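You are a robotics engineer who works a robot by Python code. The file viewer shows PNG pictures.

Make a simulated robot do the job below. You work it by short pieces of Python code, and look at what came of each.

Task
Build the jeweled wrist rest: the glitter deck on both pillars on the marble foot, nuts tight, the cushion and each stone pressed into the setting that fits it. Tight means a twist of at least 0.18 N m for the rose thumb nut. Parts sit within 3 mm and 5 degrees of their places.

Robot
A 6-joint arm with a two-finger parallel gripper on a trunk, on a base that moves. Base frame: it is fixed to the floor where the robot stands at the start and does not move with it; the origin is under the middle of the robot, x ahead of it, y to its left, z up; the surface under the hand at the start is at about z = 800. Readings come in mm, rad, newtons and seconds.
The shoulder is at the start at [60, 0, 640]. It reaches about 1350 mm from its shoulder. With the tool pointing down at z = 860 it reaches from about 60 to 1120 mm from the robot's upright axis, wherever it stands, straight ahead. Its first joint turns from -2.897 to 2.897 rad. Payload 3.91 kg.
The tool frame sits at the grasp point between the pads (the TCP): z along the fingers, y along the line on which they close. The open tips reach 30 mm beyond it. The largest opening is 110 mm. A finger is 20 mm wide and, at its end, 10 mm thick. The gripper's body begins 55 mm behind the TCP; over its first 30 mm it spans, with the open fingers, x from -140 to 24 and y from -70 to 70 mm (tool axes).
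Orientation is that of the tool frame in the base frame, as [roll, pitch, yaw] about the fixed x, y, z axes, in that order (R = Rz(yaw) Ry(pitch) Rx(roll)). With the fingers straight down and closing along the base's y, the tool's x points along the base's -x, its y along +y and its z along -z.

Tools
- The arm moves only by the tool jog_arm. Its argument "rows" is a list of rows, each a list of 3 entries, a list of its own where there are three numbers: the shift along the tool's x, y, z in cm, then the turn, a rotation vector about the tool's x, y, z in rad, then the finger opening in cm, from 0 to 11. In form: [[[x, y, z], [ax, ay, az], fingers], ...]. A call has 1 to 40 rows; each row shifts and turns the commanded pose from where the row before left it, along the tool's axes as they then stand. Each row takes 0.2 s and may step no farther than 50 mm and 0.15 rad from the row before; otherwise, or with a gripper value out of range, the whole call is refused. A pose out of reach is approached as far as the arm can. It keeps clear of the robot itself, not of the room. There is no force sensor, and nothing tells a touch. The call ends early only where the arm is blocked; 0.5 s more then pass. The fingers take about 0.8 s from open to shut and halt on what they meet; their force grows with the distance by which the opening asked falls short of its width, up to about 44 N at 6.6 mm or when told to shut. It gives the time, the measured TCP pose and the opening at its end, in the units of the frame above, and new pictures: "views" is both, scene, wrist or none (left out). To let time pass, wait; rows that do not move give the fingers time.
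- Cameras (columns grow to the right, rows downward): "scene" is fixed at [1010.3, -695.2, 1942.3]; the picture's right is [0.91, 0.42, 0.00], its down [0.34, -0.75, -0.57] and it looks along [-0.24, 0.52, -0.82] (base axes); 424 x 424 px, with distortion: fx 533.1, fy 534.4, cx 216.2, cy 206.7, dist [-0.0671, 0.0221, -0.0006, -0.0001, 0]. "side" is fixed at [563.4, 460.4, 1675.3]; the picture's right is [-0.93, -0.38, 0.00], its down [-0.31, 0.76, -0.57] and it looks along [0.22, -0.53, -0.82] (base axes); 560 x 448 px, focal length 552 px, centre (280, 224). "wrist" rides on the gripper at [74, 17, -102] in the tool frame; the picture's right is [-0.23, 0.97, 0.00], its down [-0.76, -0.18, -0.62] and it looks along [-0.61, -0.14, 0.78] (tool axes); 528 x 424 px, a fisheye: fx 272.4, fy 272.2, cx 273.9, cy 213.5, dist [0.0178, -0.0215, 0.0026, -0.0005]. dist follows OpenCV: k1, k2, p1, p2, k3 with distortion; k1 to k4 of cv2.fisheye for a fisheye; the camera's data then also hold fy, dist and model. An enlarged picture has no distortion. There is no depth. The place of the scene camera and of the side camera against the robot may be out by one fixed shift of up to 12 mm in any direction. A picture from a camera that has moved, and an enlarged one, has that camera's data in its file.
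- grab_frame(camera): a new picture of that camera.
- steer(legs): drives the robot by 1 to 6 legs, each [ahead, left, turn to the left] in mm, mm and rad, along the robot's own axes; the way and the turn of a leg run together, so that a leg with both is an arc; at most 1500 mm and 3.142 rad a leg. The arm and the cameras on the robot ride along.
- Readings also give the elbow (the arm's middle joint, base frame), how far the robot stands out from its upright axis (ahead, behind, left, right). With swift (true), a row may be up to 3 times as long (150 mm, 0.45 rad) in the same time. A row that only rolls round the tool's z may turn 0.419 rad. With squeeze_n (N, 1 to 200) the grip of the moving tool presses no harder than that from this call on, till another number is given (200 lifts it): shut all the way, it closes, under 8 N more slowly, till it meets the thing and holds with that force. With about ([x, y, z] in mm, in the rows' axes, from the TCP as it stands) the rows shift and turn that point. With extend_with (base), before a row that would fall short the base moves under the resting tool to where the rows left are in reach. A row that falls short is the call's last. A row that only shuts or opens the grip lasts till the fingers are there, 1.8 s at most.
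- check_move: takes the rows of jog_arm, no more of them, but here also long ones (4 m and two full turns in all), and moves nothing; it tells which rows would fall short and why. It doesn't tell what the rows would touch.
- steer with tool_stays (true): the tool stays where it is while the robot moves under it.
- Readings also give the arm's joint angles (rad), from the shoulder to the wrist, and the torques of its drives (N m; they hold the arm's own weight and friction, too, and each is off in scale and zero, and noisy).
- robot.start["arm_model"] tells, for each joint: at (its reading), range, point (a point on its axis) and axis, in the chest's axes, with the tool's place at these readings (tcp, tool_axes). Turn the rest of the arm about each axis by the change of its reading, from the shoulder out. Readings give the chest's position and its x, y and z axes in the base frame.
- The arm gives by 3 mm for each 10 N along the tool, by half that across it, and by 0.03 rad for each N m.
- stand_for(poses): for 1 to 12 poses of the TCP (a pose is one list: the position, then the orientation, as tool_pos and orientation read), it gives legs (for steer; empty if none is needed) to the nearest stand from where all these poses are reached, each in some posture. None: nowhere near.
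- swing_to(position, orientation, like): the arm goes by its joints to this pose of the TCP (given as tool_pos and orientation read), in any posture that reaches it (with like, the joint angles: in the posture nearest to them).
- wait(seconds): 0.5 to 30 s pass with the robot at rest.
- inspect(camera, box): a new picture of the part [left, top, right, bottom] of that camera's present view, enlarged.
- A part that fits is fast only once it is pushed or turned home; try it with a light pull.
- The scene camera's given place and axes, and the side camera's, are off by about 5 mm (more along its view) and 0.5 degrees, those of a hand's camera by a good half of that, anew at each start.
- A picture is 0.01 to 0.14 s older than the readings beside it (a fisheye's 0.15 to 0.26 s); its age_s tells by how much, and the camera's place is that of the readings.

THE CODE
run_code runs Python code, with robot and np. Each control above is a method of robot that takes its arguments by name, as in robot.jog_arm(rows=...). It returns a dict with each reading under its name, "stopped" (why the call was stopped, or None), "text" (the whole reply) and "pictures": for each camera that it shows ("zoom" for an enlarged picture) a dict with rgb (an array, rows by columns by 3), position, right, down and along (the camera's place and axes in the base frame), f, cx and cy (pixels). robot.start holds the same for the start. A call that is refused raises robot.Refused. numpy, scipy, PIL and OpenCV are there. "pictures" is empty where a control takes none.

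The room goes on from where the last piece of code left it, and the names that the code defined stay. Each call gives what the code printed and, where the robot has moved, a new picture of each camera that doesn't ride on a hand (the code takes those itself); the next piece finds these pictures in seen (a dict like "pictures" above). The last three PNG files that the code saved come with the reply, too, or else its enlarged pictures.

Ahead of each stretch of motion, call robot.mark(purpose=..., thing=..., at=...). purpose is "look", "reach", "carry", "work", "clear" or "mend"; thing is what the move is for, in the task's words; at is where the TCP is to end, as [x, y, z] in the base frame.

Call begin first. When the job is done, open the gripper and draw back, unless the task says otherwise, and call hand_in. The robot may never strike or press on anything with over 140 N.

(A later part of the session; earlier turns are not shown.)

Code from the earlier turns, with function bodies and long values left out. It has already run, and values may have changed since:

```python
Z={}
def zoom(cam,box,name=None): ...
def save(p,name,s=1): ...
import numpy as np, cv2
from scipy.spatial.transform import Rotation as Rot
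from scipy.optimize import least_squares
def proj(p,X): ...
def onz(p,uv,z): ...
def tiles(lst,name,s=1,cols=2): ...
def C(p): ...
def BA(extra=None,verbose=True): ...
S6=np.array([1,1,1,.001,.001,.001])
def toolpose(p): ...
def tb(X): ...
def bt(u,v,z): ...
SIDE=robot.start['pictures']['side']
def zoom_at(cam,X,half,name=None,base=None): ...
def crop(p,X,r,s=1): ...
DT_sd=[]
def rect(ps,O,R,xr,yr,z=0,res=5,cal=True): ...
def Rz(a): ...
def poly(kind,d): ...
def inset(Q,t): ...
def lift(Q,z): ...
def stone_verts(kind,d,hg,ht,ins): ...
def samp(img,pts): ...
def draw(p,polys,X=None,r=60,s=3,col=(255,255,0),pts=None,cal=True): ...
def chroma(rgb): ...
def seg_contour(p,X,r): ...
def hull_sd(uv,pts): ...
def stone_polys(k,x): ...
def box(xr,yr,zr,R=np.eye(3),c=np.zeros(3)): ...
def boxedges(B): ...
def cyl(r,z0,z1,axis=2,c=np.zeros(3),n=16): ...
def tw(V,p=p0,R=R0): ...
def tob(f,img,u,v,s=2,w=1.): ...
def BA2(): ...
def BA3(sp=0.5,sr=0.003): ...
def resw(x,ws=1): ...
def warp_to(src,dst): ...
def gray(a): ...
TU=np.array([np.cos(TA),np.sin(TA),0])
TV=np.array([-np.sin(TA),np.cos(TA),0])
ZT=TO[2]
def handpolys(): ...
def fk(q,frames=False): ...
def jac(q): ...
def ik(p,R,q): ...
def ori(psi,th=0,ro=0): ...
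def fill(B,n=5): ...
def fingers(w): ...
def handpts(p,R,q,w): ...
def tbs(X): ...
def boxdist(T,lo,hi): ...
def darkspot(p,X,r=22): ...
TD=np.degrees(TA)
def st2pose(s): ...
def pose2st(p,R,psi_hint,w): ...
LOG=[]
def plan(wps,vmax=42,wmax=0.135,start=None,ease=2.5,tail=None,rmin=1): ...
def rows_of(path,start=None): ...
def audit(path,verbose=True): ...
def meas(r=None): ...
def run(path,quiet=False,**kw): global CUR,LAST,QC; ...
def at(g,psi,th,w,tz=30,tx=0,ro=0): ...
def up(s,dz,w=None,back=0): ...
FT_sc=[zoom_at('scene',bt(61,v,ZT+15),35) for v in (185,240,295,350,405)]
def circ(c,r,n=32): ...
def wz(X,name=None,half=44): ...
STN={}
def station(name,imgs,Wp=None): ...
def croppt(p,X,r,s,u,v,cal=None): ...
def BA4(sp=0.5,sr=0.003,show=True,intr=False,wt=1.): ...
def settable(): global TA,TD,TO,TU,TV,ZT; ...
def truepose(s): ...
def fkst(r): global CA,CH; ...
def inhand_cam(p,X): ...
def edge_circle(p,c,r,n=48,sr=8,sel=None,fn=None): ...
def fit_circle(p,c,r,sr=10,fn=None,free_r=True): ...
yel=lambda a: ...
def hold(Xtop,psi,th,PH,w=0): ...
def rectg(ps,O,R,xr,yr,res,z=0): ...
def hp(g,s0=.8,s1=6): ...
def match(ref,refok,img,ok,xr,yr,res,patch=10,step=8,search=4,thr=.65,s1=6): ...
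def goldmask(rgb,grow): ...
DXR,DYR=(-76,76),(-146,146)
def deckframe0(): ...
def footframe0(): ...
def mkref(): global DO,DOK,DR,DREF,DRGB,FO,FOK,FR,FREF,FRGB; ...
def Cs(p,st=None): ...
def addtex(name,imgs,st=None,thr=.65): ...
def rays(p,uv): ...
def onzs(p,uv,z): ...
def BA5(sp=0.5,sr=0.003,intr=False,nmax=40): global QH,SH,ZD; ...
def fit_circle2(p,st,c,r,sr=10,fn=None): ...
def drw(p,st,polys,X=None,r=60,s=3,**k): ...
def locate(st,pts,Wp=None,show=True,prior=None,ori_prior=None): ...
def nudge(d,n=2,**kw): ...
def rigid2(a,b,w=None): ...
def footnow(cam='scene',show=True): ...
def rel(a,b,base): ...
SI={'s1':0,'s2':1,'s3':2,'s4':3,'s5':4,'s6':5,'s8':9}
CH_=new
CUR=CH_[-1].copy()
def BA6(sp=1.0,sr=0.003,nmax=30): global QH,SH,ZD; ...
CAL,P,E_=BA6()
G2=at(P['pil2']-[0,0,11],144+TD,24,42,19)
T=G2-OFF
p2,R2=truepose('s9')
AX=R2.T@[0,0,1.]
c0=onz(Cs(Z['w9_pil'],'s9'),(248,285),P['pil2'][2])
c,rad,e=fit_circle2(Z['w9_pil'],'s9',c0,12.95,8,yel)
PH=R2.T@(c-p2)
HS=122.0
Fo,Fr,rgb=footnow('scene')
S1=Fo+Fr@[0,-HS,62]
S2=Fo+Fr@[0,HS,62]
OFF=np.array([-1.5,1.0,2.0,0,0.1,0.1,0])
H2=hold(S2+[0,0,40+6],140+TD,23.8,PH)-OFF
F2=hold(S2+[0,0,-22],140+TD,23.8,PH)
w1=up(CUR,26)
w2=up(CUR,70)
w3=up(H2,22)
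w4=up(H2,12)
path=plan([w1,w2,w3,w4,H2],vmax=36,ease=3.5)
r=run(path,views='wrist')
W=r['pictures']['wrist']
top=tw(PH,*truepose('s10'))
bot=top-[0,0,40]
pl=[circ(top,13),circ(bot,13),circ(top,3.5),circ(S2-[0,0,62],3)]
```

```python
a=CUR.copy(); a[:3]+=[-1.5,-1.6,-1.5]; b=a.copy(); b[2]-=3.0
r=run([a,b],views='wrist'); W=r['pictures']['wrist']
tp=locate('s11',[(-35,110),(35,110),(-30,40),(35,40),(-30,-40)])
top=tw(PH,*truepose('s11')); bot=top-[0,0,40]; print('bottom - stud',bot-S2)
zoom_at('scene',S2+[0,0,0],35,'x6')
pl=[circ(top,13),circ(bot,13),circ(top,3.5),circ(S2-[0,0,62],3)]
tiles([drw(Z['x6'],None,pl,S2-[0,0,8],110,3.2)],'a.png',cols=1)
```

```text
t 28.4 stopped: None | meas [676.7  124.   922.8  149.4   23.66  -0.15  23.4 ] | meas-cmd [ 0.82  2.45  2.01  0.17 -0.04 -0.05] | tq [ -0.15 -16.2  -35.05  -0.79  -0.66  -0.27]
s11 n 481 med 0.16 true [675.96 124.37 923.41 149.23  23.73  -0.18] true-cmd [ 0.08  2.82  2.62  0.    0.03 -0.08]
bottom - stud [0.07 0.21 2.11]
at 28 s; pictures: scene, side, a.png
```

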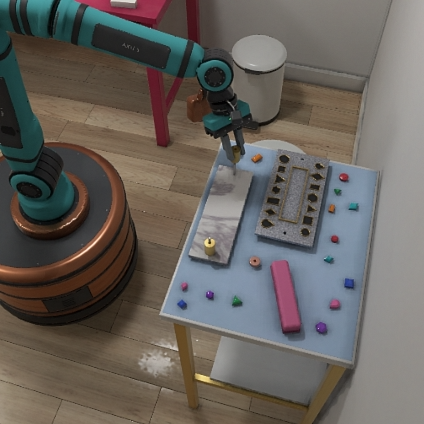

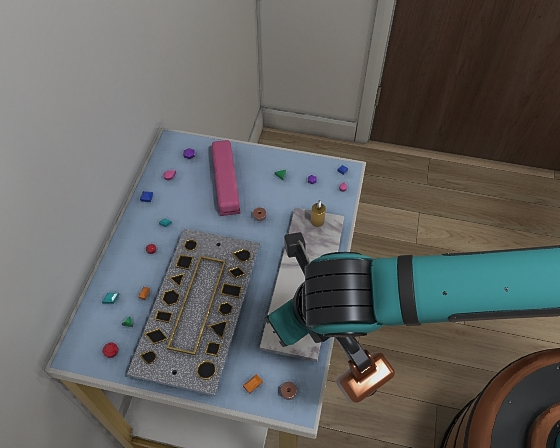

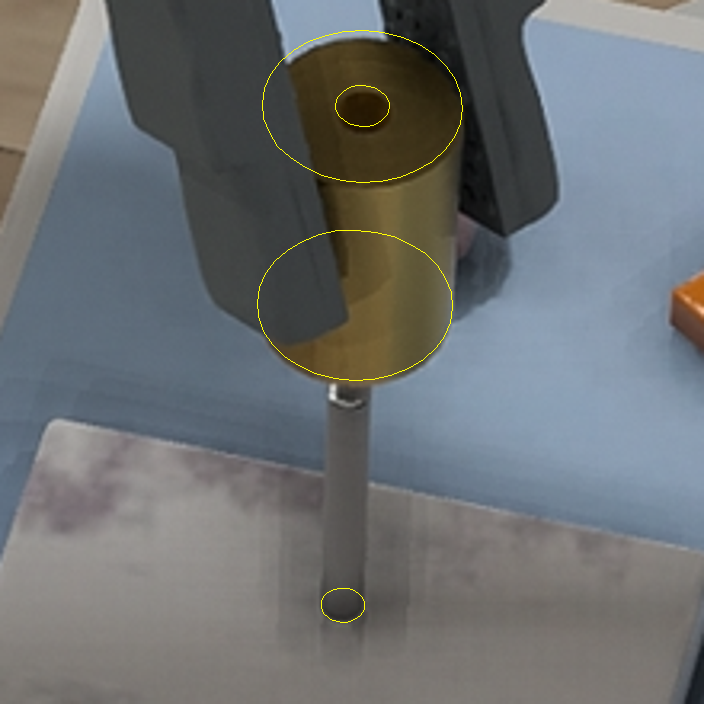

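```python
def dforce(i0=-2,i1=-1):
    "change of contact force on the tool between two logged readings (N, base)"
    q=LOG[i1][2]; p,R,J=jac(q); dt=LOG[i1][3]-LOG[i0][3]; A=-(J[:3].T/1000)[:5]; w=1/np.array([.3,.8,.6,.12,.15])
    return np.linalg.lstsq(A*w[:,None],dt[:5]*w,rcond=None)[0]
z0=meas()[2]
r=nudge([0,-0.2,-9],3); F=dforce(); print('F',F)
if z0-meas()[2]>6.5 and np.linalg.norm(F)<9:
    T=CUR.copy(); T[2]-=55.5
    r=run(plan([T],vmax=12,ease=2)); print('F',dforce())
zoom_at('scene',S2-[0,0,30],35,'x6')
tiles([drw(Z['x6'],None,[circ(S2-[0,0,62],13),circ(S2-[0,0,22],13)],S2-[0,0,35],100,2.6)],'a.png',cols=1)
```

```text
t 29.6 stopped: None | meas [674.2  122.3  914.7  149.4   23.66  -0.15  23.4 ] | meas-cmd [-1.68  0.95  2.91  0.17 -0.04 -0.05] | tq [  0.05 -15.86 -35.07  -0.84  -0.66  -0.22]
F [-0.31  0.28  0.24]
t 31.2 stopped: None | meas [675.5  123.   860.6  149.29  23.78  -0.15  23.4 ] | meas-cmd [-0.38  1.65  4.31  0.06  0.08 -0.05] | tq [  0.04 -14.34 -30.04  -0.35  -0.03  -0.3 ]
F [3.02 0.42 5.41]
at 31 s; pictures: scene, side, a.png
```

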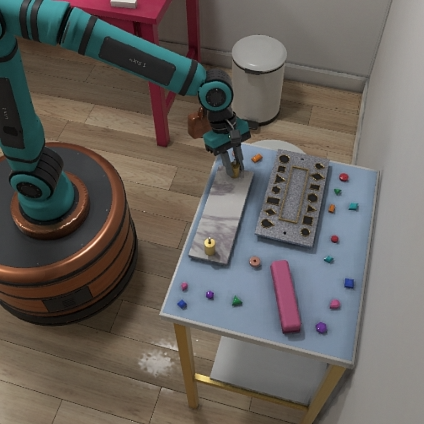

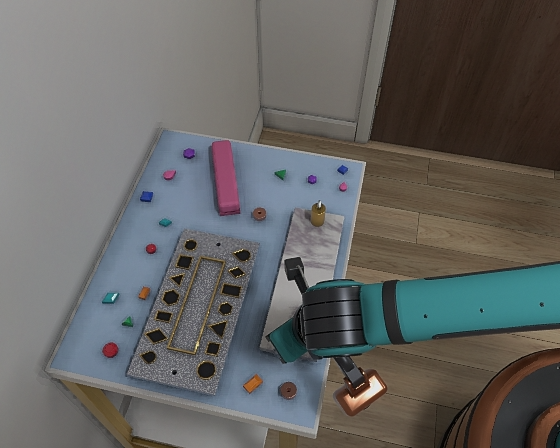

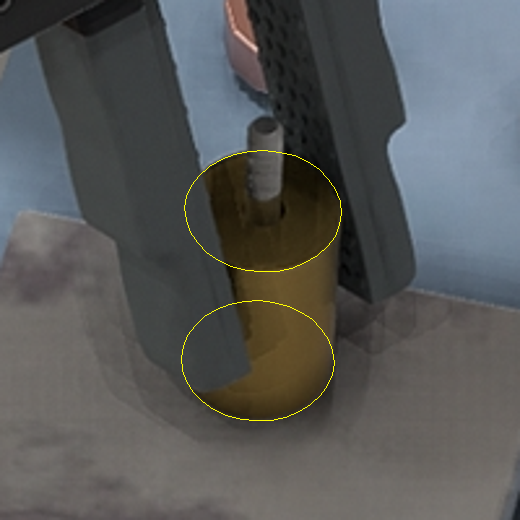

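```python
DA=np.degrees(np.arctan2(DR[1,0],DR[0,0])); print(DA,DO)
OFF=np.array([-1.0,1.8,2.2,0,0.1,0,0])
GD=at(DO+[0,0,1.5],90+DA,0,49); PRE=up(GD,13,w=50)-OFF
a=up(CUR,0,w=42)
w1=up(a,38,back=10); w2=up(a,66); w2[:3]+=[35,0,0]; w2[3:5]=[135,17]; w2[6]=45; w3=up(PRE,38); w3[:3]-=[25,0,0]; w3[3:5]+=[4,2]; w4=up(PRE,14)
path=plan([w1,w2,w3,w4,PRE],start=a,vmax=36,ease=3); o=audit(np.vstack([a,path]))
robot.mark(purpose='clear',thing='second pillar',at=[round(float(x),1) for x in w1[:3]])
run([a],quiet=True)
robot.mark(purpose='reach',thing='glitter deck',at=[round(float(x),1) for x in GD[:3]])
r=run(path,views='wrist'); W=r['pictures']['wrist']
DPTS=[(0,0),(-45,-36),(45,-36),(-45,-75),(45,-75),(0,-110),(-45,-110),(45,-110),(0,-50)]
tp=locate('s12',DPTS)
wz(tw([0,25,28],*toolpose(W)),'w12_fp'); wz(tw([0,-25,28],*toolpose(W)),'w12_fm')
tiles([W,Z['w12_fm'],Z['w12_fp']],'a.png',cols=3)
```

```text
9.194254626304705 [849.56 121.04 820.81]
rows 13 min wall 160 body-z 53 tip-z 26.0 joint margin 0.57 q end [-0.15  0.38  1.47  0.    1.29 -1.58]
t 34.6 stopped: None | meas [849.2  121.   866.4   99.27  -0.34   0.03  50.2 ] | meas-cmd [-1.36  1.76  3.29  0.08 -0.24  0.03] | tq [  0.17 -31.5  -34.24   0.01  -0.22  -0.16]
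s12 n 129 med 0.31 true [850.59 121.16 868.36  99.03  -0.11  -0.04] true-cmd [ 0.03  1.92  5.25 -0.16 -0.01 -0.04]
at 35 s; pictures: scene, side, a.png
```

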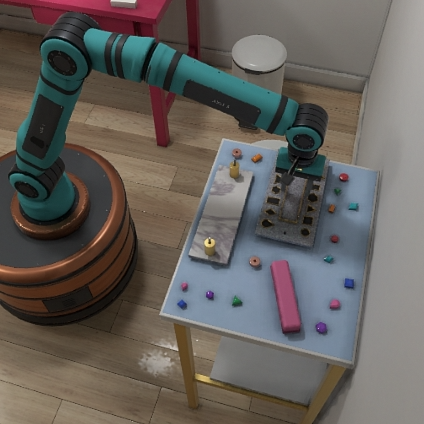

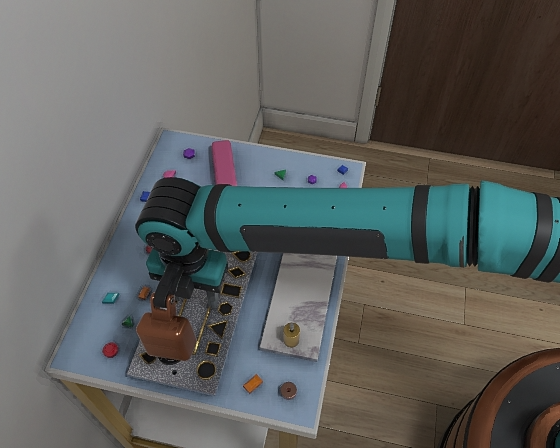

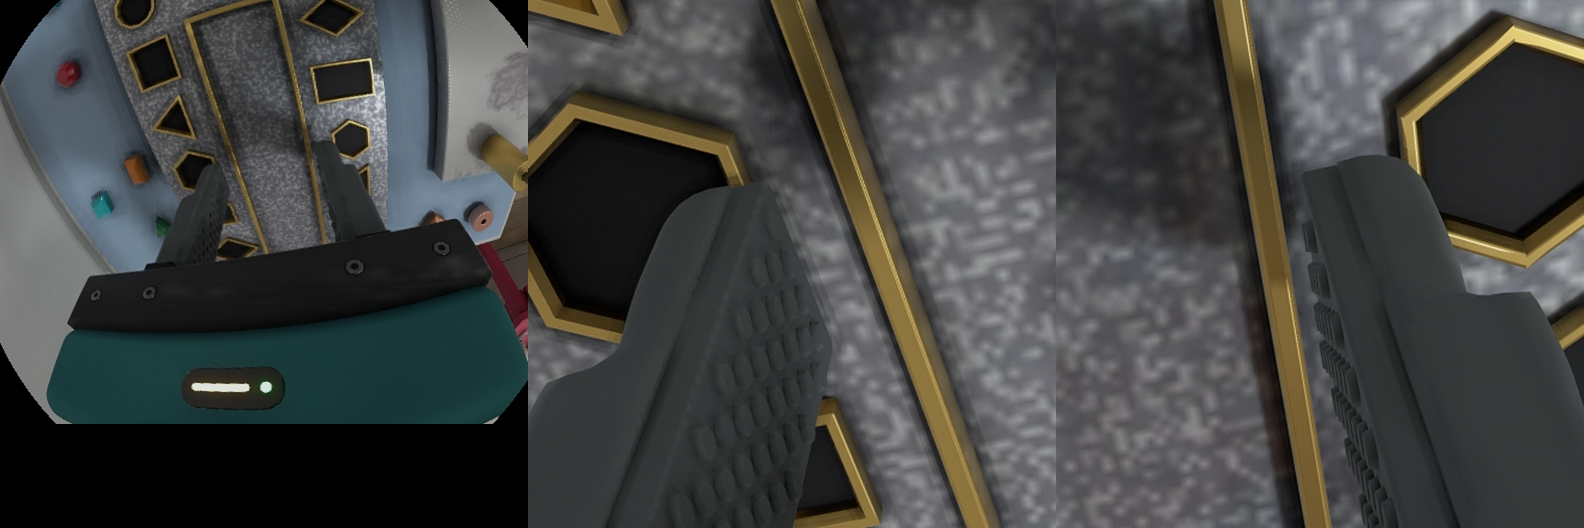

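```python
def wzb(l,t,n,name=None): return zoom('wrist',[l,t,l+n,t+n],name)
ims12=[wzb(l,t,100) for l in (110,200,290) for t in (0,80,160)]
def locate_imgs(st,ims,O=None,R=None,prior=None,show=True,thr=.7,okmask=None,free=False):
    "true hand pose against the deck frame (O,R) from given wrist enlargements"
    O=DO if O is None else O; R=DR if R is None else R; station(st,[],ims[0]); E_.setdefault(st,np.zeros(6))
    if prior is not None:
        pp,RR=st2pose(prior); E_[st]=np.r_[pp-STN[st][0],Rot.from_matrix(RR@STN[st][1].T).as_rotvec()]
    for it in range(3):
        ob_=[]
        for p in ims:
            c=Cs(p,st); g,ok,rgb=rectg(c,O,R,DXR,DYR,4); m=match(DREF,DOK if okmask is None else DOK&okmask,g,ok,DXR,DYR,4,7,4,search=5 if it==0 else 1.5,thr=thr if it==0 else .8)
            if len(m)>2: ob_.append((p,lift(m[:,:2],0)@R.T+O,proj(c,lift(m[:,2:4],0)@R.T+O),m))
        def res(x):
            E_[st]=x*S6; return np.concatenate([((onzp(Cs(p,st),uv,O,R)-X)@R)[:,:2].ravel()/.04 for p,X,uv,m in ob_]+[x/(np.array([1,1,1,3,3,3])*(100 if free else 1.5))])
        s=least_squares(res,E_[st]/S6,loss='cauchy',f_scale=2); E_[st]=s.x*S6
    tp=pose2st(*truepose(st),CUR[3],CUR[6]); sd=np.sqrt(np.diag(np.linalg.inv(s.jac.T@s.jac)))
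    if show: print(st,'n',sum(len(o[1]) for o in ob_),'med %.3f'%(.04*np.median(np.abs(s.fun))),'sd %.2f'%sd[:3].max(),'true',tp[:6],'true-cmd',(tp-CUR)[:6])
    return tp
def onzp(p,uv,O,R):
    d=rays(p,uv); n=R[:,2]; return p['position']+d*(((O-p['position'])@n)/(d@n))[:,None]
tp=locate_imgs('s12',ims12)
def dk(x,y,z=0): return DO+DR@[x,y,z]
p=wz(dk(-47.7,-35.8),'w12_rec',44); station('s12',['w12_rec'])
views=[Cs(p,'s12'),Cs(Z['s4_d2'],'s4'),Cs(Z['s10_d4'],'s10')]
out=[]
for c in views:
    g,ok,rgb=rectg(c,DO,DR,(-68,-18),(-51,-21),16); out.append(rgb); print(DR.T@(c['position']-DO))
g,ok,rgb=rectg([C(q) for q in DT_sd],DO,DR,(-68,-18),(-51,-21),16); out.append(rgb); print(DR.T@(C(SIDE)['position']-DO))
tiles(out,'a.png')
```

```text
s12 n 360 med 0.013 sd 0.01 true [850.58 121.21 868.34  99.03  -0.06  -0.04] true-cmd [ 0.02  1.96  5.23 -0.17  0.04 -0.04]
[-17.45 -69.73 147.91]
[-167.46 -241.42  227.06]
[-162.61    3.4   226.84]
[-226.91  381.11  842.54]
at 35 s; pictures: a.png
```

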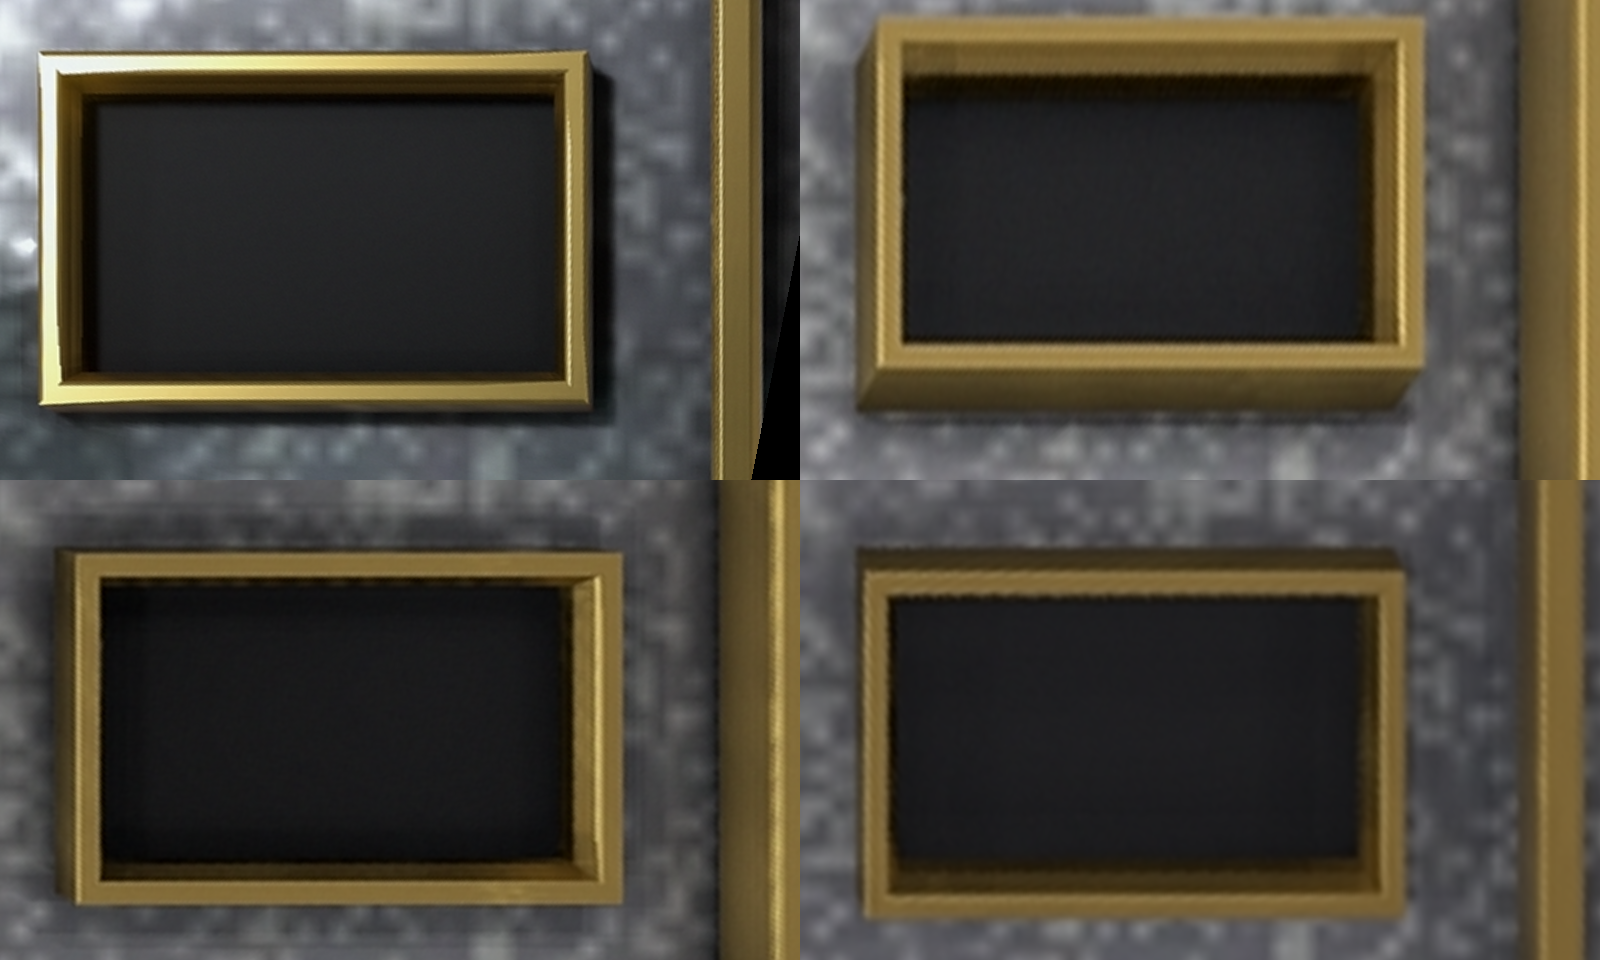

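```python
def look(st,boxes=None,O=None,R=None,prior=None,**k):
    boxes=boxes or [(l,t,100) for l in (110,200,290) for t in (0,90)]
    ims=[wzb(*b) for b in boxes]
    return locate_imgs(st,ims,O,R,prior=prior,**k)
d=np.r_[DO[:2]-tp[:2],DO[2]+4.0+30-tp[2],90+DA-tp[3],-tp[4],-tp[5]]
T=CUR.copy(); T[:6]+=d; T[6]=50; w1=CUR.copy(); w1[:6]+=d*[1,1,.4,1,1,1]; w2=T.copy(); w2[2]+=3
r=run([w1,w2,T],views='wrist'); W=r['pictures']['wrist']; print(dforce())
tp=look('s13',prior=np.r_[tp[:6]+d,0]); print('tip in deck frame',DR.T@(tw([0,0,30],*truepose('s13'))-DO))
wz(tw([0,25,28],*toolpose(W)),'w12_fp'); wz(tw([0,-25,28],*toolpose(W)),'w12_fm')
tiles([Z['w12_fm'],Z['w12_fp']],'a.png')
```

```text
t 35.5 stopped: None | meas [848.4  120.4  854.9   99.33  -0.34   0.15  50.2 ] | meas-cmd [-1.14  1.32  5.32 -0.04 -0.31  0.11] | tq [  0.07 -29.51 -31.9   -0.16  -0.23  -0.29]
[0.23 0.18 3.3 ]
s13 n 219 med 0.017 sd 0.01 true [849.37 120.32 854.52  99.12  -0.19   0.16] true-cmd [-0.17  1.24  4.94 -0.24 -0.16  0.12]
tip in deck frame [-0.22 -0.58  3.71]
at 36 s; pictures: scene, side, a.png
```

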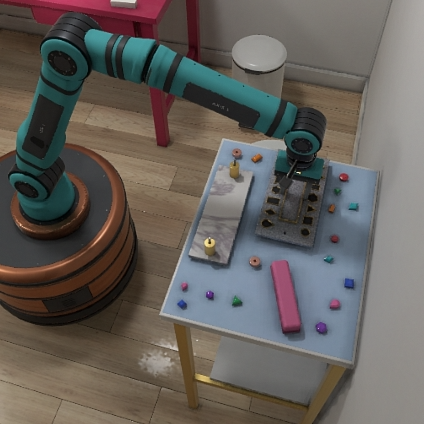

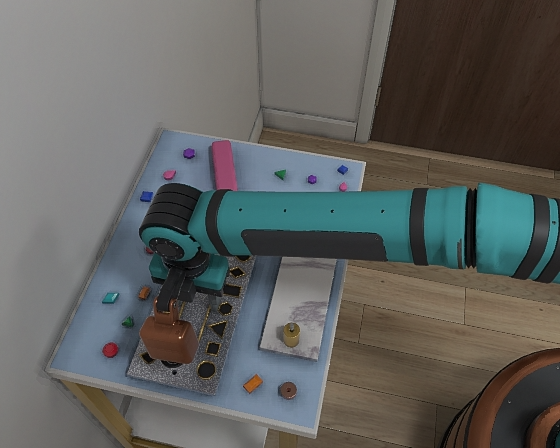

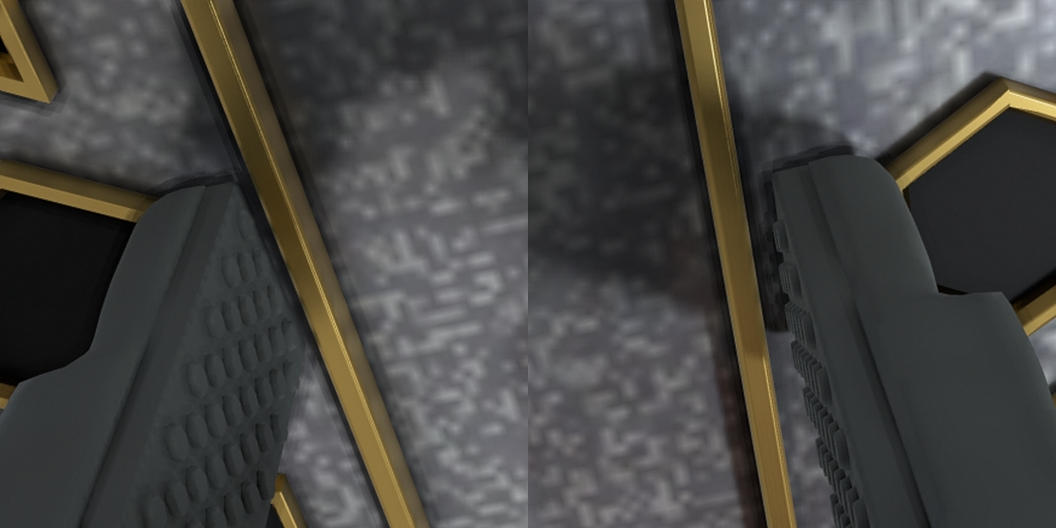

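```python
a=up(CUR,0,w=46.4); b=up(a,-1.3); c=up(a,-2.6)
r=run([a,b,c],views='wrist'); W=r['pictures']['wrist']; print(dforce())
tp=look('s14',prior=np.r_[tp[:2],tp[2]-2.6,tp[3:]]); print('tip in deck frame',DR.T@(tw([0,0,30],*truepose('s14'))-DO))
wz(tw([0,25,28],*toolpose(W)),'w12_fp'); wz(tw([0,-25,28],*toolpose(W)),'w12_fm')
tiles([Z['w12_fm'],Z['w12_fp']],'a.png')
```

```text
t 36.9 stopped: None | meas [848.2  120.3  854.5   99.38  -0.17   0.78  47.2 ] | meas-cmd [-1.34  1.22  7.52  0.02 -0.13  0.74] | tq [  0.04 -25.82 -26.67  -0.37   1.05  -0.25]
[5.97 1.17 6.22]
s14 n 215 med 0.017 sd 0.01 true [849.62 120.33 854.16  99.23  -0.16   0.72] true-cmd [ 0.08  1.25  7.18 -0.13 -0.13  0.67]
tip in deck frame [ 0.32 -0.63  3.35]
at 37 s; pictures: scene, side, a.png
```

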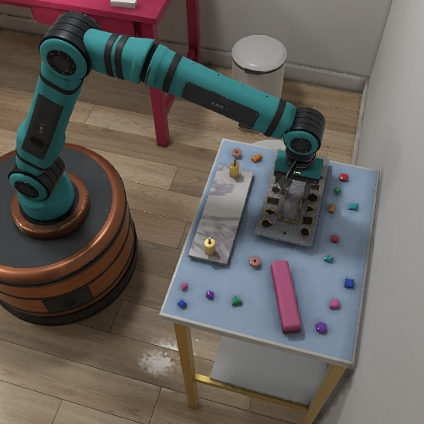

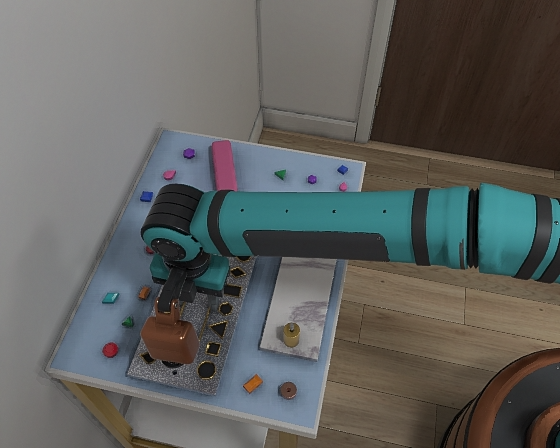

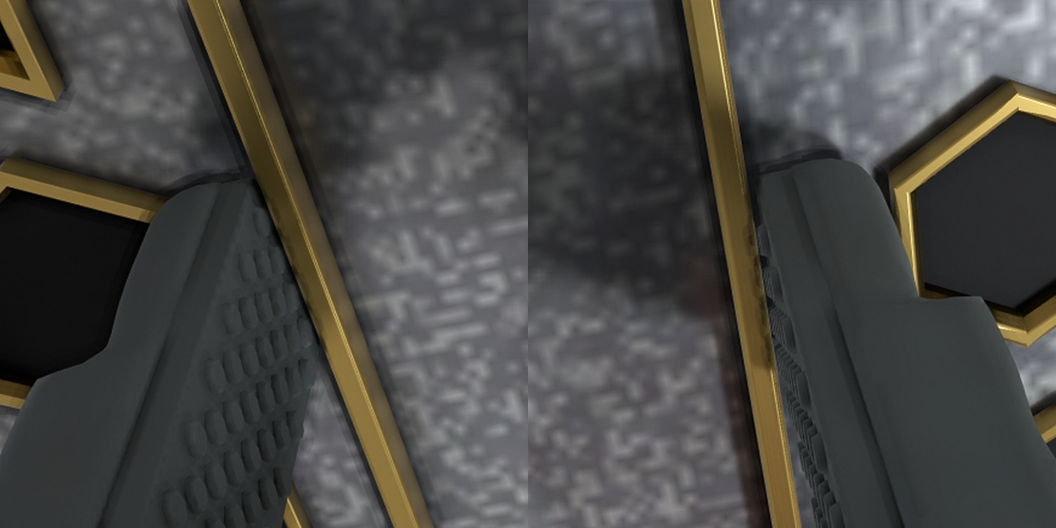

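```python
a=up(CUR,0,w=0); b=up(a,-1.5); b[:3]-=DR[:,0]*0.4; c=up(b,-1.5)
r=run([a,b,c],views='wrist',squeeze_n=6); W=r['pictures']['wrist']; print(dforce(-4,-1),r['grip_width'])
tp=look('s15',prior=np.r_[tp[:2],tp[2]-1.5,tp[3:]]); print('tip in deck frame',DR.T@(tw([0,0,30],*truepose('s15'))-DO))
wz(tw([0,25,28],*toolpose(W)),'w12_fp'); wz(tw([0,-25,28],*toolpose(W)),'w12_fm')
tiles([Z['w12_fm'],Z['w12_fp']],'a.png',.8)
```

```text
t 37.7 stopped: None | meas [849.2  120.1  855.5   99.44   0.     0.95  47.2 ] | meas-cmd [ 0.06  1.09 11.52  0.08  0.04  0.91] | tq [ -1.59 -22.64 -23.35   0.07   0.57  -0.21]
[ 4.77 -0.98 14.65] 47.2
s15 n 213 med 0.015 sd 0.01 true [849.56 120.39 853.94  99.28   0.05   0.82] true-cmd [ 0.42  1.38  9.96 -0.08  0.09  0.77]
tip in deck frame [ 0.32 -0.66  3.13]
at 38 s; pictures: scene, side, a.png
```

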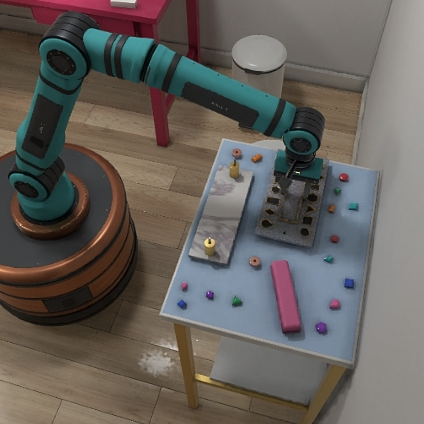

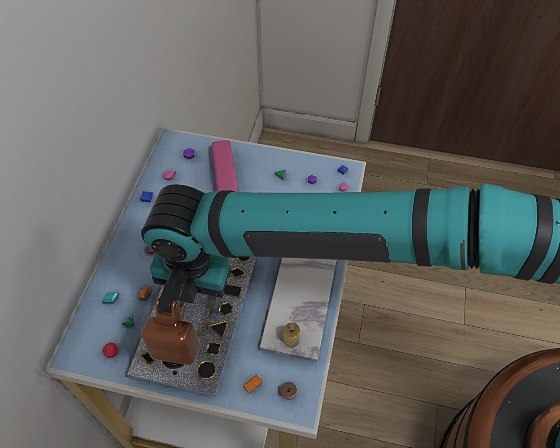

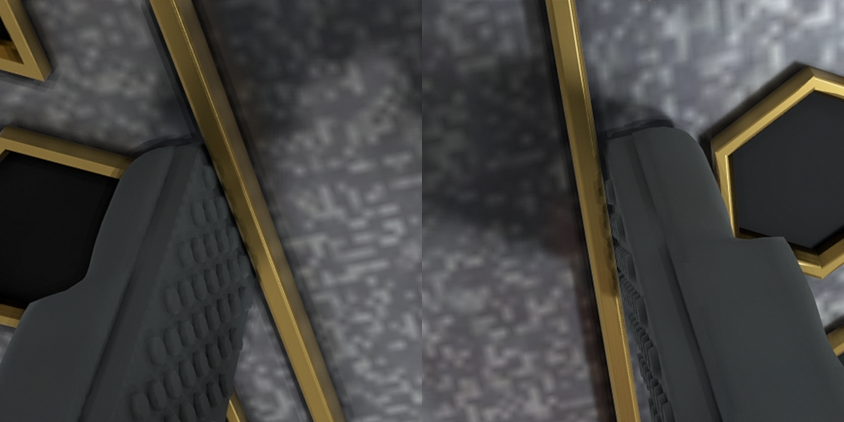

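```python
r=run([up(CUR,0,w=0),up(CUR,0,w=0),up(CUR,0,w=0)],views='wrist',squeeze_n=200); W=r['pictures']['wrist']; print(dforce(-5,-1),r['grip_width'])
tp=look('s16',prior=tp); print('tip in deck frame',DR.T@(tw([0,0,30],*truepose('s16'))-DO))
wz(tw([0,25,28],*toolpose(W)),'w12_fp'); wz(tw([0,-25,28],*toolpose(W)),'w12_fm')
tiles([Z['w12_fm'],Z['w12_fp']],'a.png',.8)
for nm,xr in (('m',(-30,-14)),('p',(14,30))):
    for c in (Cs(Z['s4_d2'],'s4'),Cs(Z['s10_d4'],'s10'),[Cs(q,'s12') for q in ims12]):
        g,ok,rgb=rectg(c,DO,DR,xr,(-22,-16),10); pr=rgb.astype(float).mean(0); y=(pr[:,0]-pr[:,2])/(pr.sum(1)+1); i=np.where(y>.06)[0]
        print(nm,xr[0]+i.min()/10,xr[0]+(i.max()+1)/10)
```

```text
t 38.4 stopped: None | meas [849.2  120.1  855.2   99.44   0.     0.84  46.7 ] | meas-cmd [ 0.06  1.09 11.22  0.08  0.04  0.79] | tq [  0.59 -22.55 -22.27  -0.06   0.48  -0.36]
[ 4.38  1.16 15.62] 46.7
s16 n 213 med 0.016 sd 0.01 true [849.51 120.4  853.39  99.28   0.04   0.94] true-cmd [ 0.36  1.38  9.41 -0.08  0.08  0.9 ]
tip in deck frame [ 0.34 -0.65  2.58]
m -23.2 -16.6
m -23.2 -16.7
m -23.6 -20.2
p 21.0 28.8
p 21.0 28.7
p 20.8 25.6
at 38 s; pictures: scene, side, a.png
```

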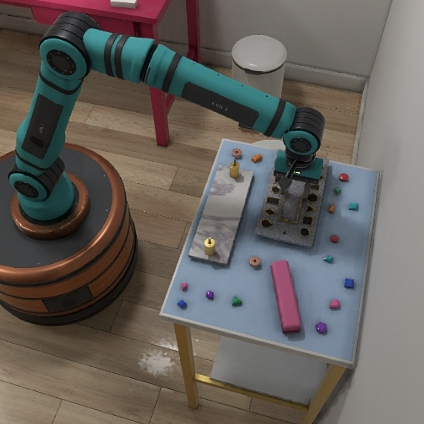

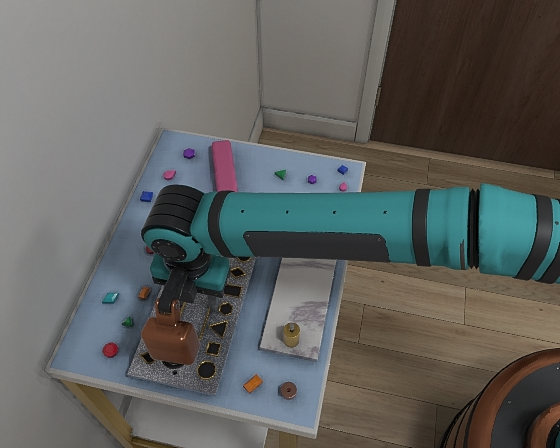

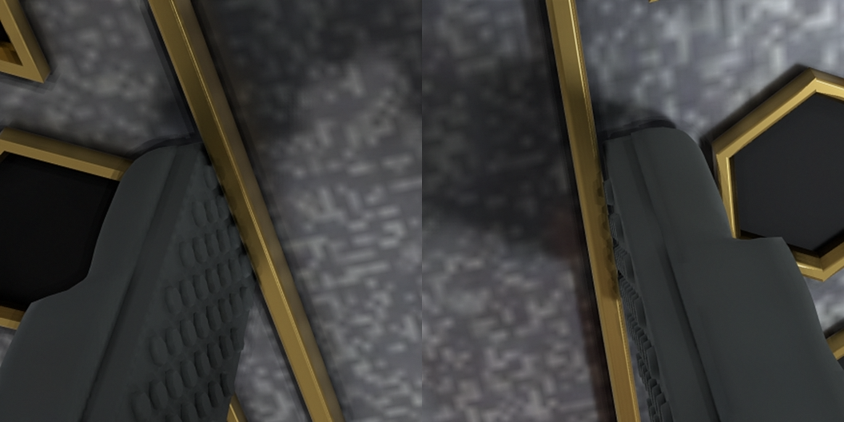

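```python
def deck_in_hand(boxes=None,guess=None,search=5,show=True,okmask=None):
    "deck frame in tool coordinates (O,R), from the wrist camera alone"
    boxes=boxes or [(l,t,100) for l in (110,200,290) for t in (0,90)]
    ims=[wzb(*b) for b in boxes]; pp,RR=toolpose(ims[0]); cs=[]
    for p in ims:
        c=C(p); c['position']=RR.T@(c['position']-pp)
        for a in ('right','down','along'): c[a]=RR.T@c[a]
        cs.append(c)
    O,R=guess
    for it in range(3):
        ob_=[]
        for c in cs:
            g,ok,rgb=rectg(c,O,R,DXR,DYR,4); m=match(DREF,DOK if okmask is None else DOK&okmask,g,ok,DXR,DYR,4,7,4,search=search if it==0 else 1.5,thr=.7 if it==0 else .8)
            if len(m)>2: ob_.append((c,m[:,:2],proj(c,lift(m[:,2:4],0)@R.T+O)))
        def upd(x): return O+x[:3],Rot.from_rotvec(x[3:]/1e3).as_matrix()@R
        def res(x):
            o,r=upd(x); return np.concatenate([(((onzp(c,uv,o,r)-o)@r)[:,:2]-a).ravel()/.04 for c,a,uv in ob_])
        s=least_squares(res,np.zeros(6),loss='cauchy',f_scale=2); O,R=upd(s.x)
    if show: print('deck in hand: n',sum(len(o[1]) for o in ob_),'med %.3f'%(.04*np.median(np.abs(s.fun))),'O',O,'normal',R[:,2],'yaw %.2f'%np.degrees(np.arctan2(R[1,0],R[0,0])))
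    return O,R
pp,RR=truepose('s16'); DH=(RR.T@(DO-pp),RR.T@DR); print(DH[0],DH[1][:,2])
FD=at(Fo+[0,0,40+8+2.6],90+DA,0,0)
robot.mark(purpose='carry',thing='glitter deck',at=[round(float(x),1) for x in FD[:3]])
r=run([up(CUR,dz) for dz in (3,6,9,12,15,18,20)],views='wrist'); W=r['pictures']['wrist']; print(dforce(-6,-1),r['grip_width'])
DH=deck_in_hand(guess=DH)
tiles([zoom('scene',[235,140,345,265]),zoom('side',[110,260,290,410])],'a.png',1.3)
```

```text
[-0.65  0.38 32.57] [ 0.   -0.02 -1.  ]
t 40.2 stopped: None | meas [846.7  120.5  865.6   99.56   0.     0.09  46.7 ] | meas-cmd [-2.44  1.49  1.62  0.19  0.04  0.05] | tq [ -1.29 -33.02 -37.53  -0.22  -0.13  -0.23]
[-0.18 -1.04 -3.77] 46.7
deck in hand: n 211 med 0.016 O [-0.65  0.38 32.54] normal [-0.   -0.01 -1.  ] yaw -89.91
at 40 s; pictures: scene, side, a.png
```

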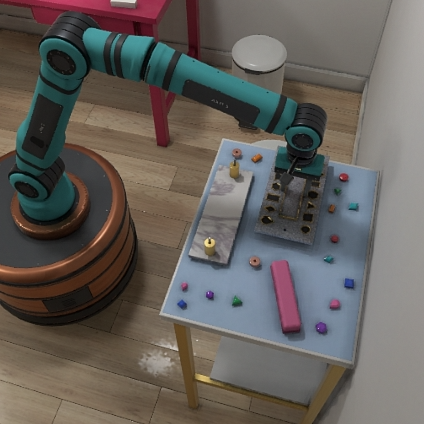

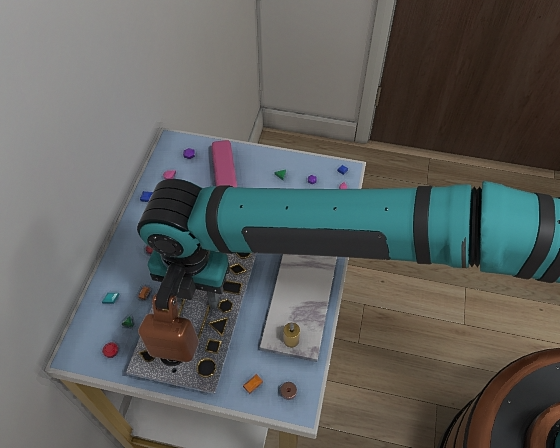

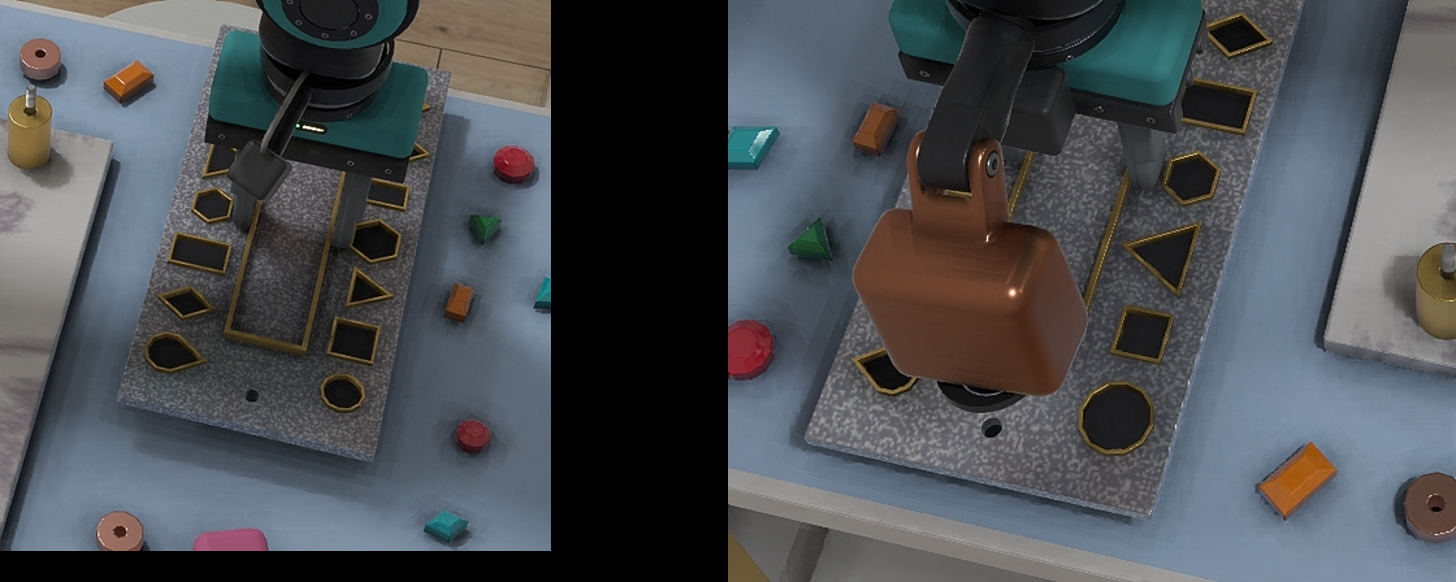

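```python
Fo,Fr,rgb=footnow('scene'); S1=Fo+Fr@[0,-HS,62]; S2=Fo+Fr@[0,HS,62]; print(S1,S2)
def deck_world(guess,cams=('scene','side'),search=5,show=True,okmask=None,flat=False):
    O,R=guess; cs=[C(zoom_at(c,O+R@[x,y,0],35 if c=='scene' else 37)) for c in cams for x,y in ((-35,-105),(35,-105),(-35,-35),(35,-35),(-35,35),(35,35),(-35,105),(35,105))]
    for it in range(3):
        ob_=[]
        for c in cs:
            g,ok,rgb=rectg(c,O,R,DXR,DYR,4); m=match(DREF,DOK if okmask is None else DOK&okmask,g,ok,DXR,DYR,4,8,7,search=search if it==0 else 1.5,thr=.72 if it==0 else .82)
            if len(m)>2: ob_.append((c,m[:,:2],proj(c,lift(m[:,2:4],0)@R.T+O)))
        def upd(x): return O+x[:3],Rot.from_rotvec(x[3:]/1e3).as_matrix()@R
        def res(x):
            o,r=upd(x); return np.concatenate([(((onzp(c,uv,o,r)-o)@r)[:,:2]-a).ravel()/.05 for c,a,uv in ob_]+[x/[5,5,2,10,10,10]]+([x[2:5]*100] if flat else []))
        s=least_squares(res,np.zeros(6),loss='cauchy',f_scale=2); O,R=upd(s.x)
    if show: print('deck world: n',[sum(len(o[1]) for o in ob_ if abs(o[0]['position'][1]-y)<50) for y in (-695,460)],'med %.3f'%(.05*np.median(np.abs(s.fun))),'O',O,'normal(deg)',np.degrees(R[:2,2]),'yaw %.2f'%np.degrees(np.arctan2(R[1,0],R[0,0])))
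    return O,R
pp,RR=st2pose(meas()); DW=deck_world((pp+RR@DH[0],RR@DH[1]))
def tool_for(O,R,OH,RH,w=0): Rt=R@RH.T; return pose2st(O-Rt@OH,Rt,CUR[3],w)
now=tool_for(*DW,*DH); print('true-cmd',(now-CUR)[:6])
OFF=np.array([-0.8,1.4,2.6,*(now-CUR)[3:6],0])
H=tool_for(Fo+[0,0,62+8+9],Fr,*DH)-OFF; print(H)
w1=up(CUR,40); w2=up(H,14); w2[:3]=CUR[:3]*.6+H[:3]*.4; w2[2]=H[2]+14; w3=up(H,14); w3[:3]+=(CUR-H)[:3]*[.1,.1,0]; w4=up(H,8)
path=plan([w1,w2,w3,w4,H],vmax=20,ease=4); audit(path); print(path[:,:3]-H[:3])
```

```text
scene 442 [ 1.   -0.25] 0.44808691496167286 0.015479041315202835 y range -131.0 105.0
[ 721.72 -119.37  876.01] [680.8  121.17 876.01]
deck world: n [747, 256] med 0.035 O [847.82 121.45 833.3 ] normal(deg) [0.68 0.27] yaw 9.24
true-cmd [-0.93  1.9   1.87 -0.03  0.14  0.09]
[702.07  -1.18 922.95  99.78  -0.19   0.75   0.  ]
rows 17 min wall 161 body-z 123 tip-z 38.3 joint margin 0.63 q end [ 0.    0.09  1.74  0.01  1.29 -1.75]
[[147.07 120.2  -55.83]
 [147.07 120.2  -48.25]
 [147.07 120.2  -36.14]
 [147.07 120.2  -19.51]
 [138.12 112.88  -5.39]
 [124.98 102.15   3.15]
 [111.05  90.76   9.28]
 [ 96.65  78.99  13.2 ]
 [ 81.95  66.98  14.  ]
 [ 67.23  54.95  14.  ]
 [ 52.5   42.91  14.  ]
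 [ 37.78  30.87  14.  ]
 [ 23.05  18.84  14.  ]
 [ 10.19   8.33  13.56]
 [  1.28   1.05  10.03]
 [  0.     0.     3.14]
 [  0.     0.     0.  ]]
at 40 s; pictures: 317_zoom.png, 318_zoom.png, 319_zoom.png
```

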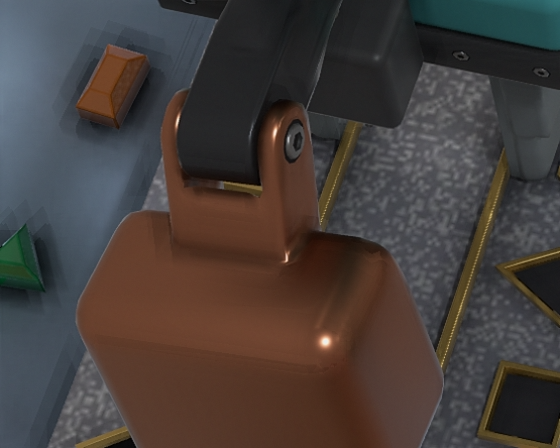

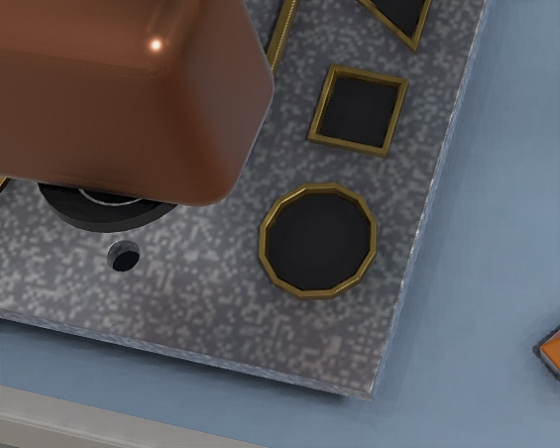

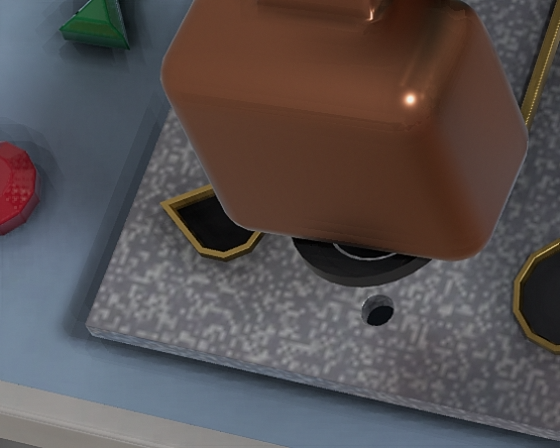

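```python
def blank(): save(np.zeros((8,8,3)),'a.png')
r=run(path,views='wrist'); W=r['pictures']['wrist']
DH=deck_in_hand(guess=DH)
pp,RR=st2pose(CUR+OFF); DW=deck_world((pp+RR@DH[0],RR@DH[1]))
def holes(DW): 
    a=DW[0]+DW[1]@[0,-HS,-8]; b=DW[0]+DW[1]@[0,HS,-8]; print('hole1-stud',a-S1,'hole2-stud',b-S2); return a-S1,b-S2
e1,e2=holes(DW); print('true-cmd',(tool_for(*DW,*DH)-CUR)[:6])
tiles([zoom('scene',[170,130,340,300]),zoom('side',[110,180,380,400])],'a.png',1.4)
```

```text
t 44.2 stopped: None | meas [700.2   -0.7  926.8  100.07  -0.34   1.01  46.7 ] | meas-cmd [-1.87  0.48  3.85  0.3  -0.15  0.25] | tq [ -0.73 -21.32 -36.83  -0.14  -0.39  -0.25]
deck in hand: n 210 med 0.016 O [-0.64  0.38 32.53] normal [-0.   -0.01 -1.  ] yaw -89.91
deck world: n [631, 153] med 0.035 O [700.55  -0.13 891.8 ] normal(deg) [-0.2  -0.18] yaw 9.78
hole1-stud [-0.42 -0.96  7.48] hole2-stud [-0.94 -1.05  8.11]
true-cmd [-1.62  0.27  1.38  0.09 -0.    0.33]
at 44 s; pictures: scene, side, a.png
```

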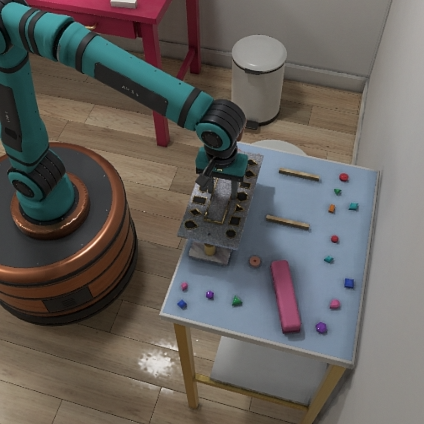

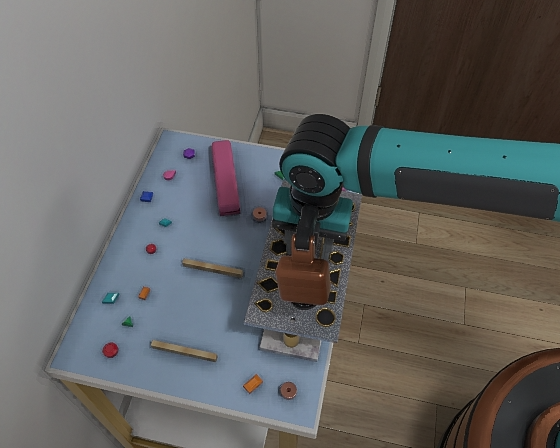

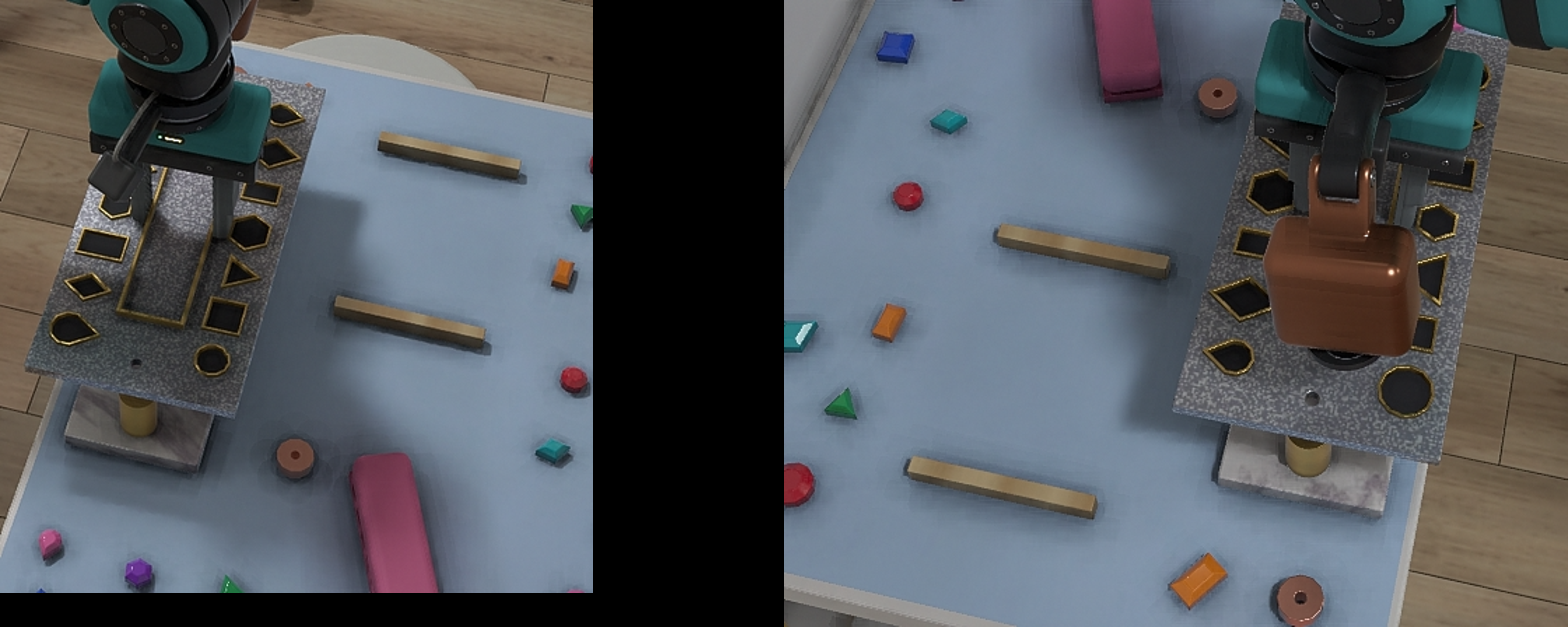

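```python
a=CUR.copy(); a[:6]+=[0.7,1.0,-2.5,-0.12,0,0]; b=up(a,-3.5)
r=run([a,b]); DW=deck_world((DW[0]+[.7,1,-6],DW[1])); e1,e2=holes(DW)
if max(np.linalg.norm(e1[:2]),np.linalg.norm(e2[:2]))<1.1:
    r=nudge([*(-(e1+e2)[:2]/4),-8],3); print('F',dforce()); DW=deck_world((DW[0]+[0,0,-8],DW[1])); e1,e2=holes(DW)
tiles([crop(zoom_at('scene',S1,35),S1,80,2.5),crop(zoom_at('side',S2,37),S2,100,2)],'a.png')
```

```text
t 45.1 stopped: None | meas [701.1    1.4  917.7  100.07  -0.34   1.01  46.7 ] | meas-cmd [-1.67  1.58  0.75  0.42 -0.15  0.25] | tq [ -0.61 -22.   -36.82   0.05  -0.27  -0.3 ]
deck world: n [639, 152] med 0.043 O [701.49   1.63 885.27] normal(deg) [-0.2  -0.18] yaw 9.81
hole1-stud [0.58 0.81 0.96] hole2-stud [-0.06  0.7   1.57]
t 46.1 stopped: None | meas [700.4    0.1  911.5   99.96  -0.29   0.89  46.7 ] | meas-cmd [-2.24  0.66  2.55  0.3  -0.09  0.14] | tq [  0.19 -21.28 -37.68   0.06  -0.14  -0.3 ]
F [ 0.1   0.77 -0.41]
deck world: n [641, 151] med 0.038 O [701.87   1.32 878.01] normal(deg) [-0.08 -0.14] yaw 9.74
hole1-stud [ 0.79  0.47 -6.27] hole2-stud [ 0.45  0.41 -5.72]
at 46 s; pictures: scene, side, a.png
```

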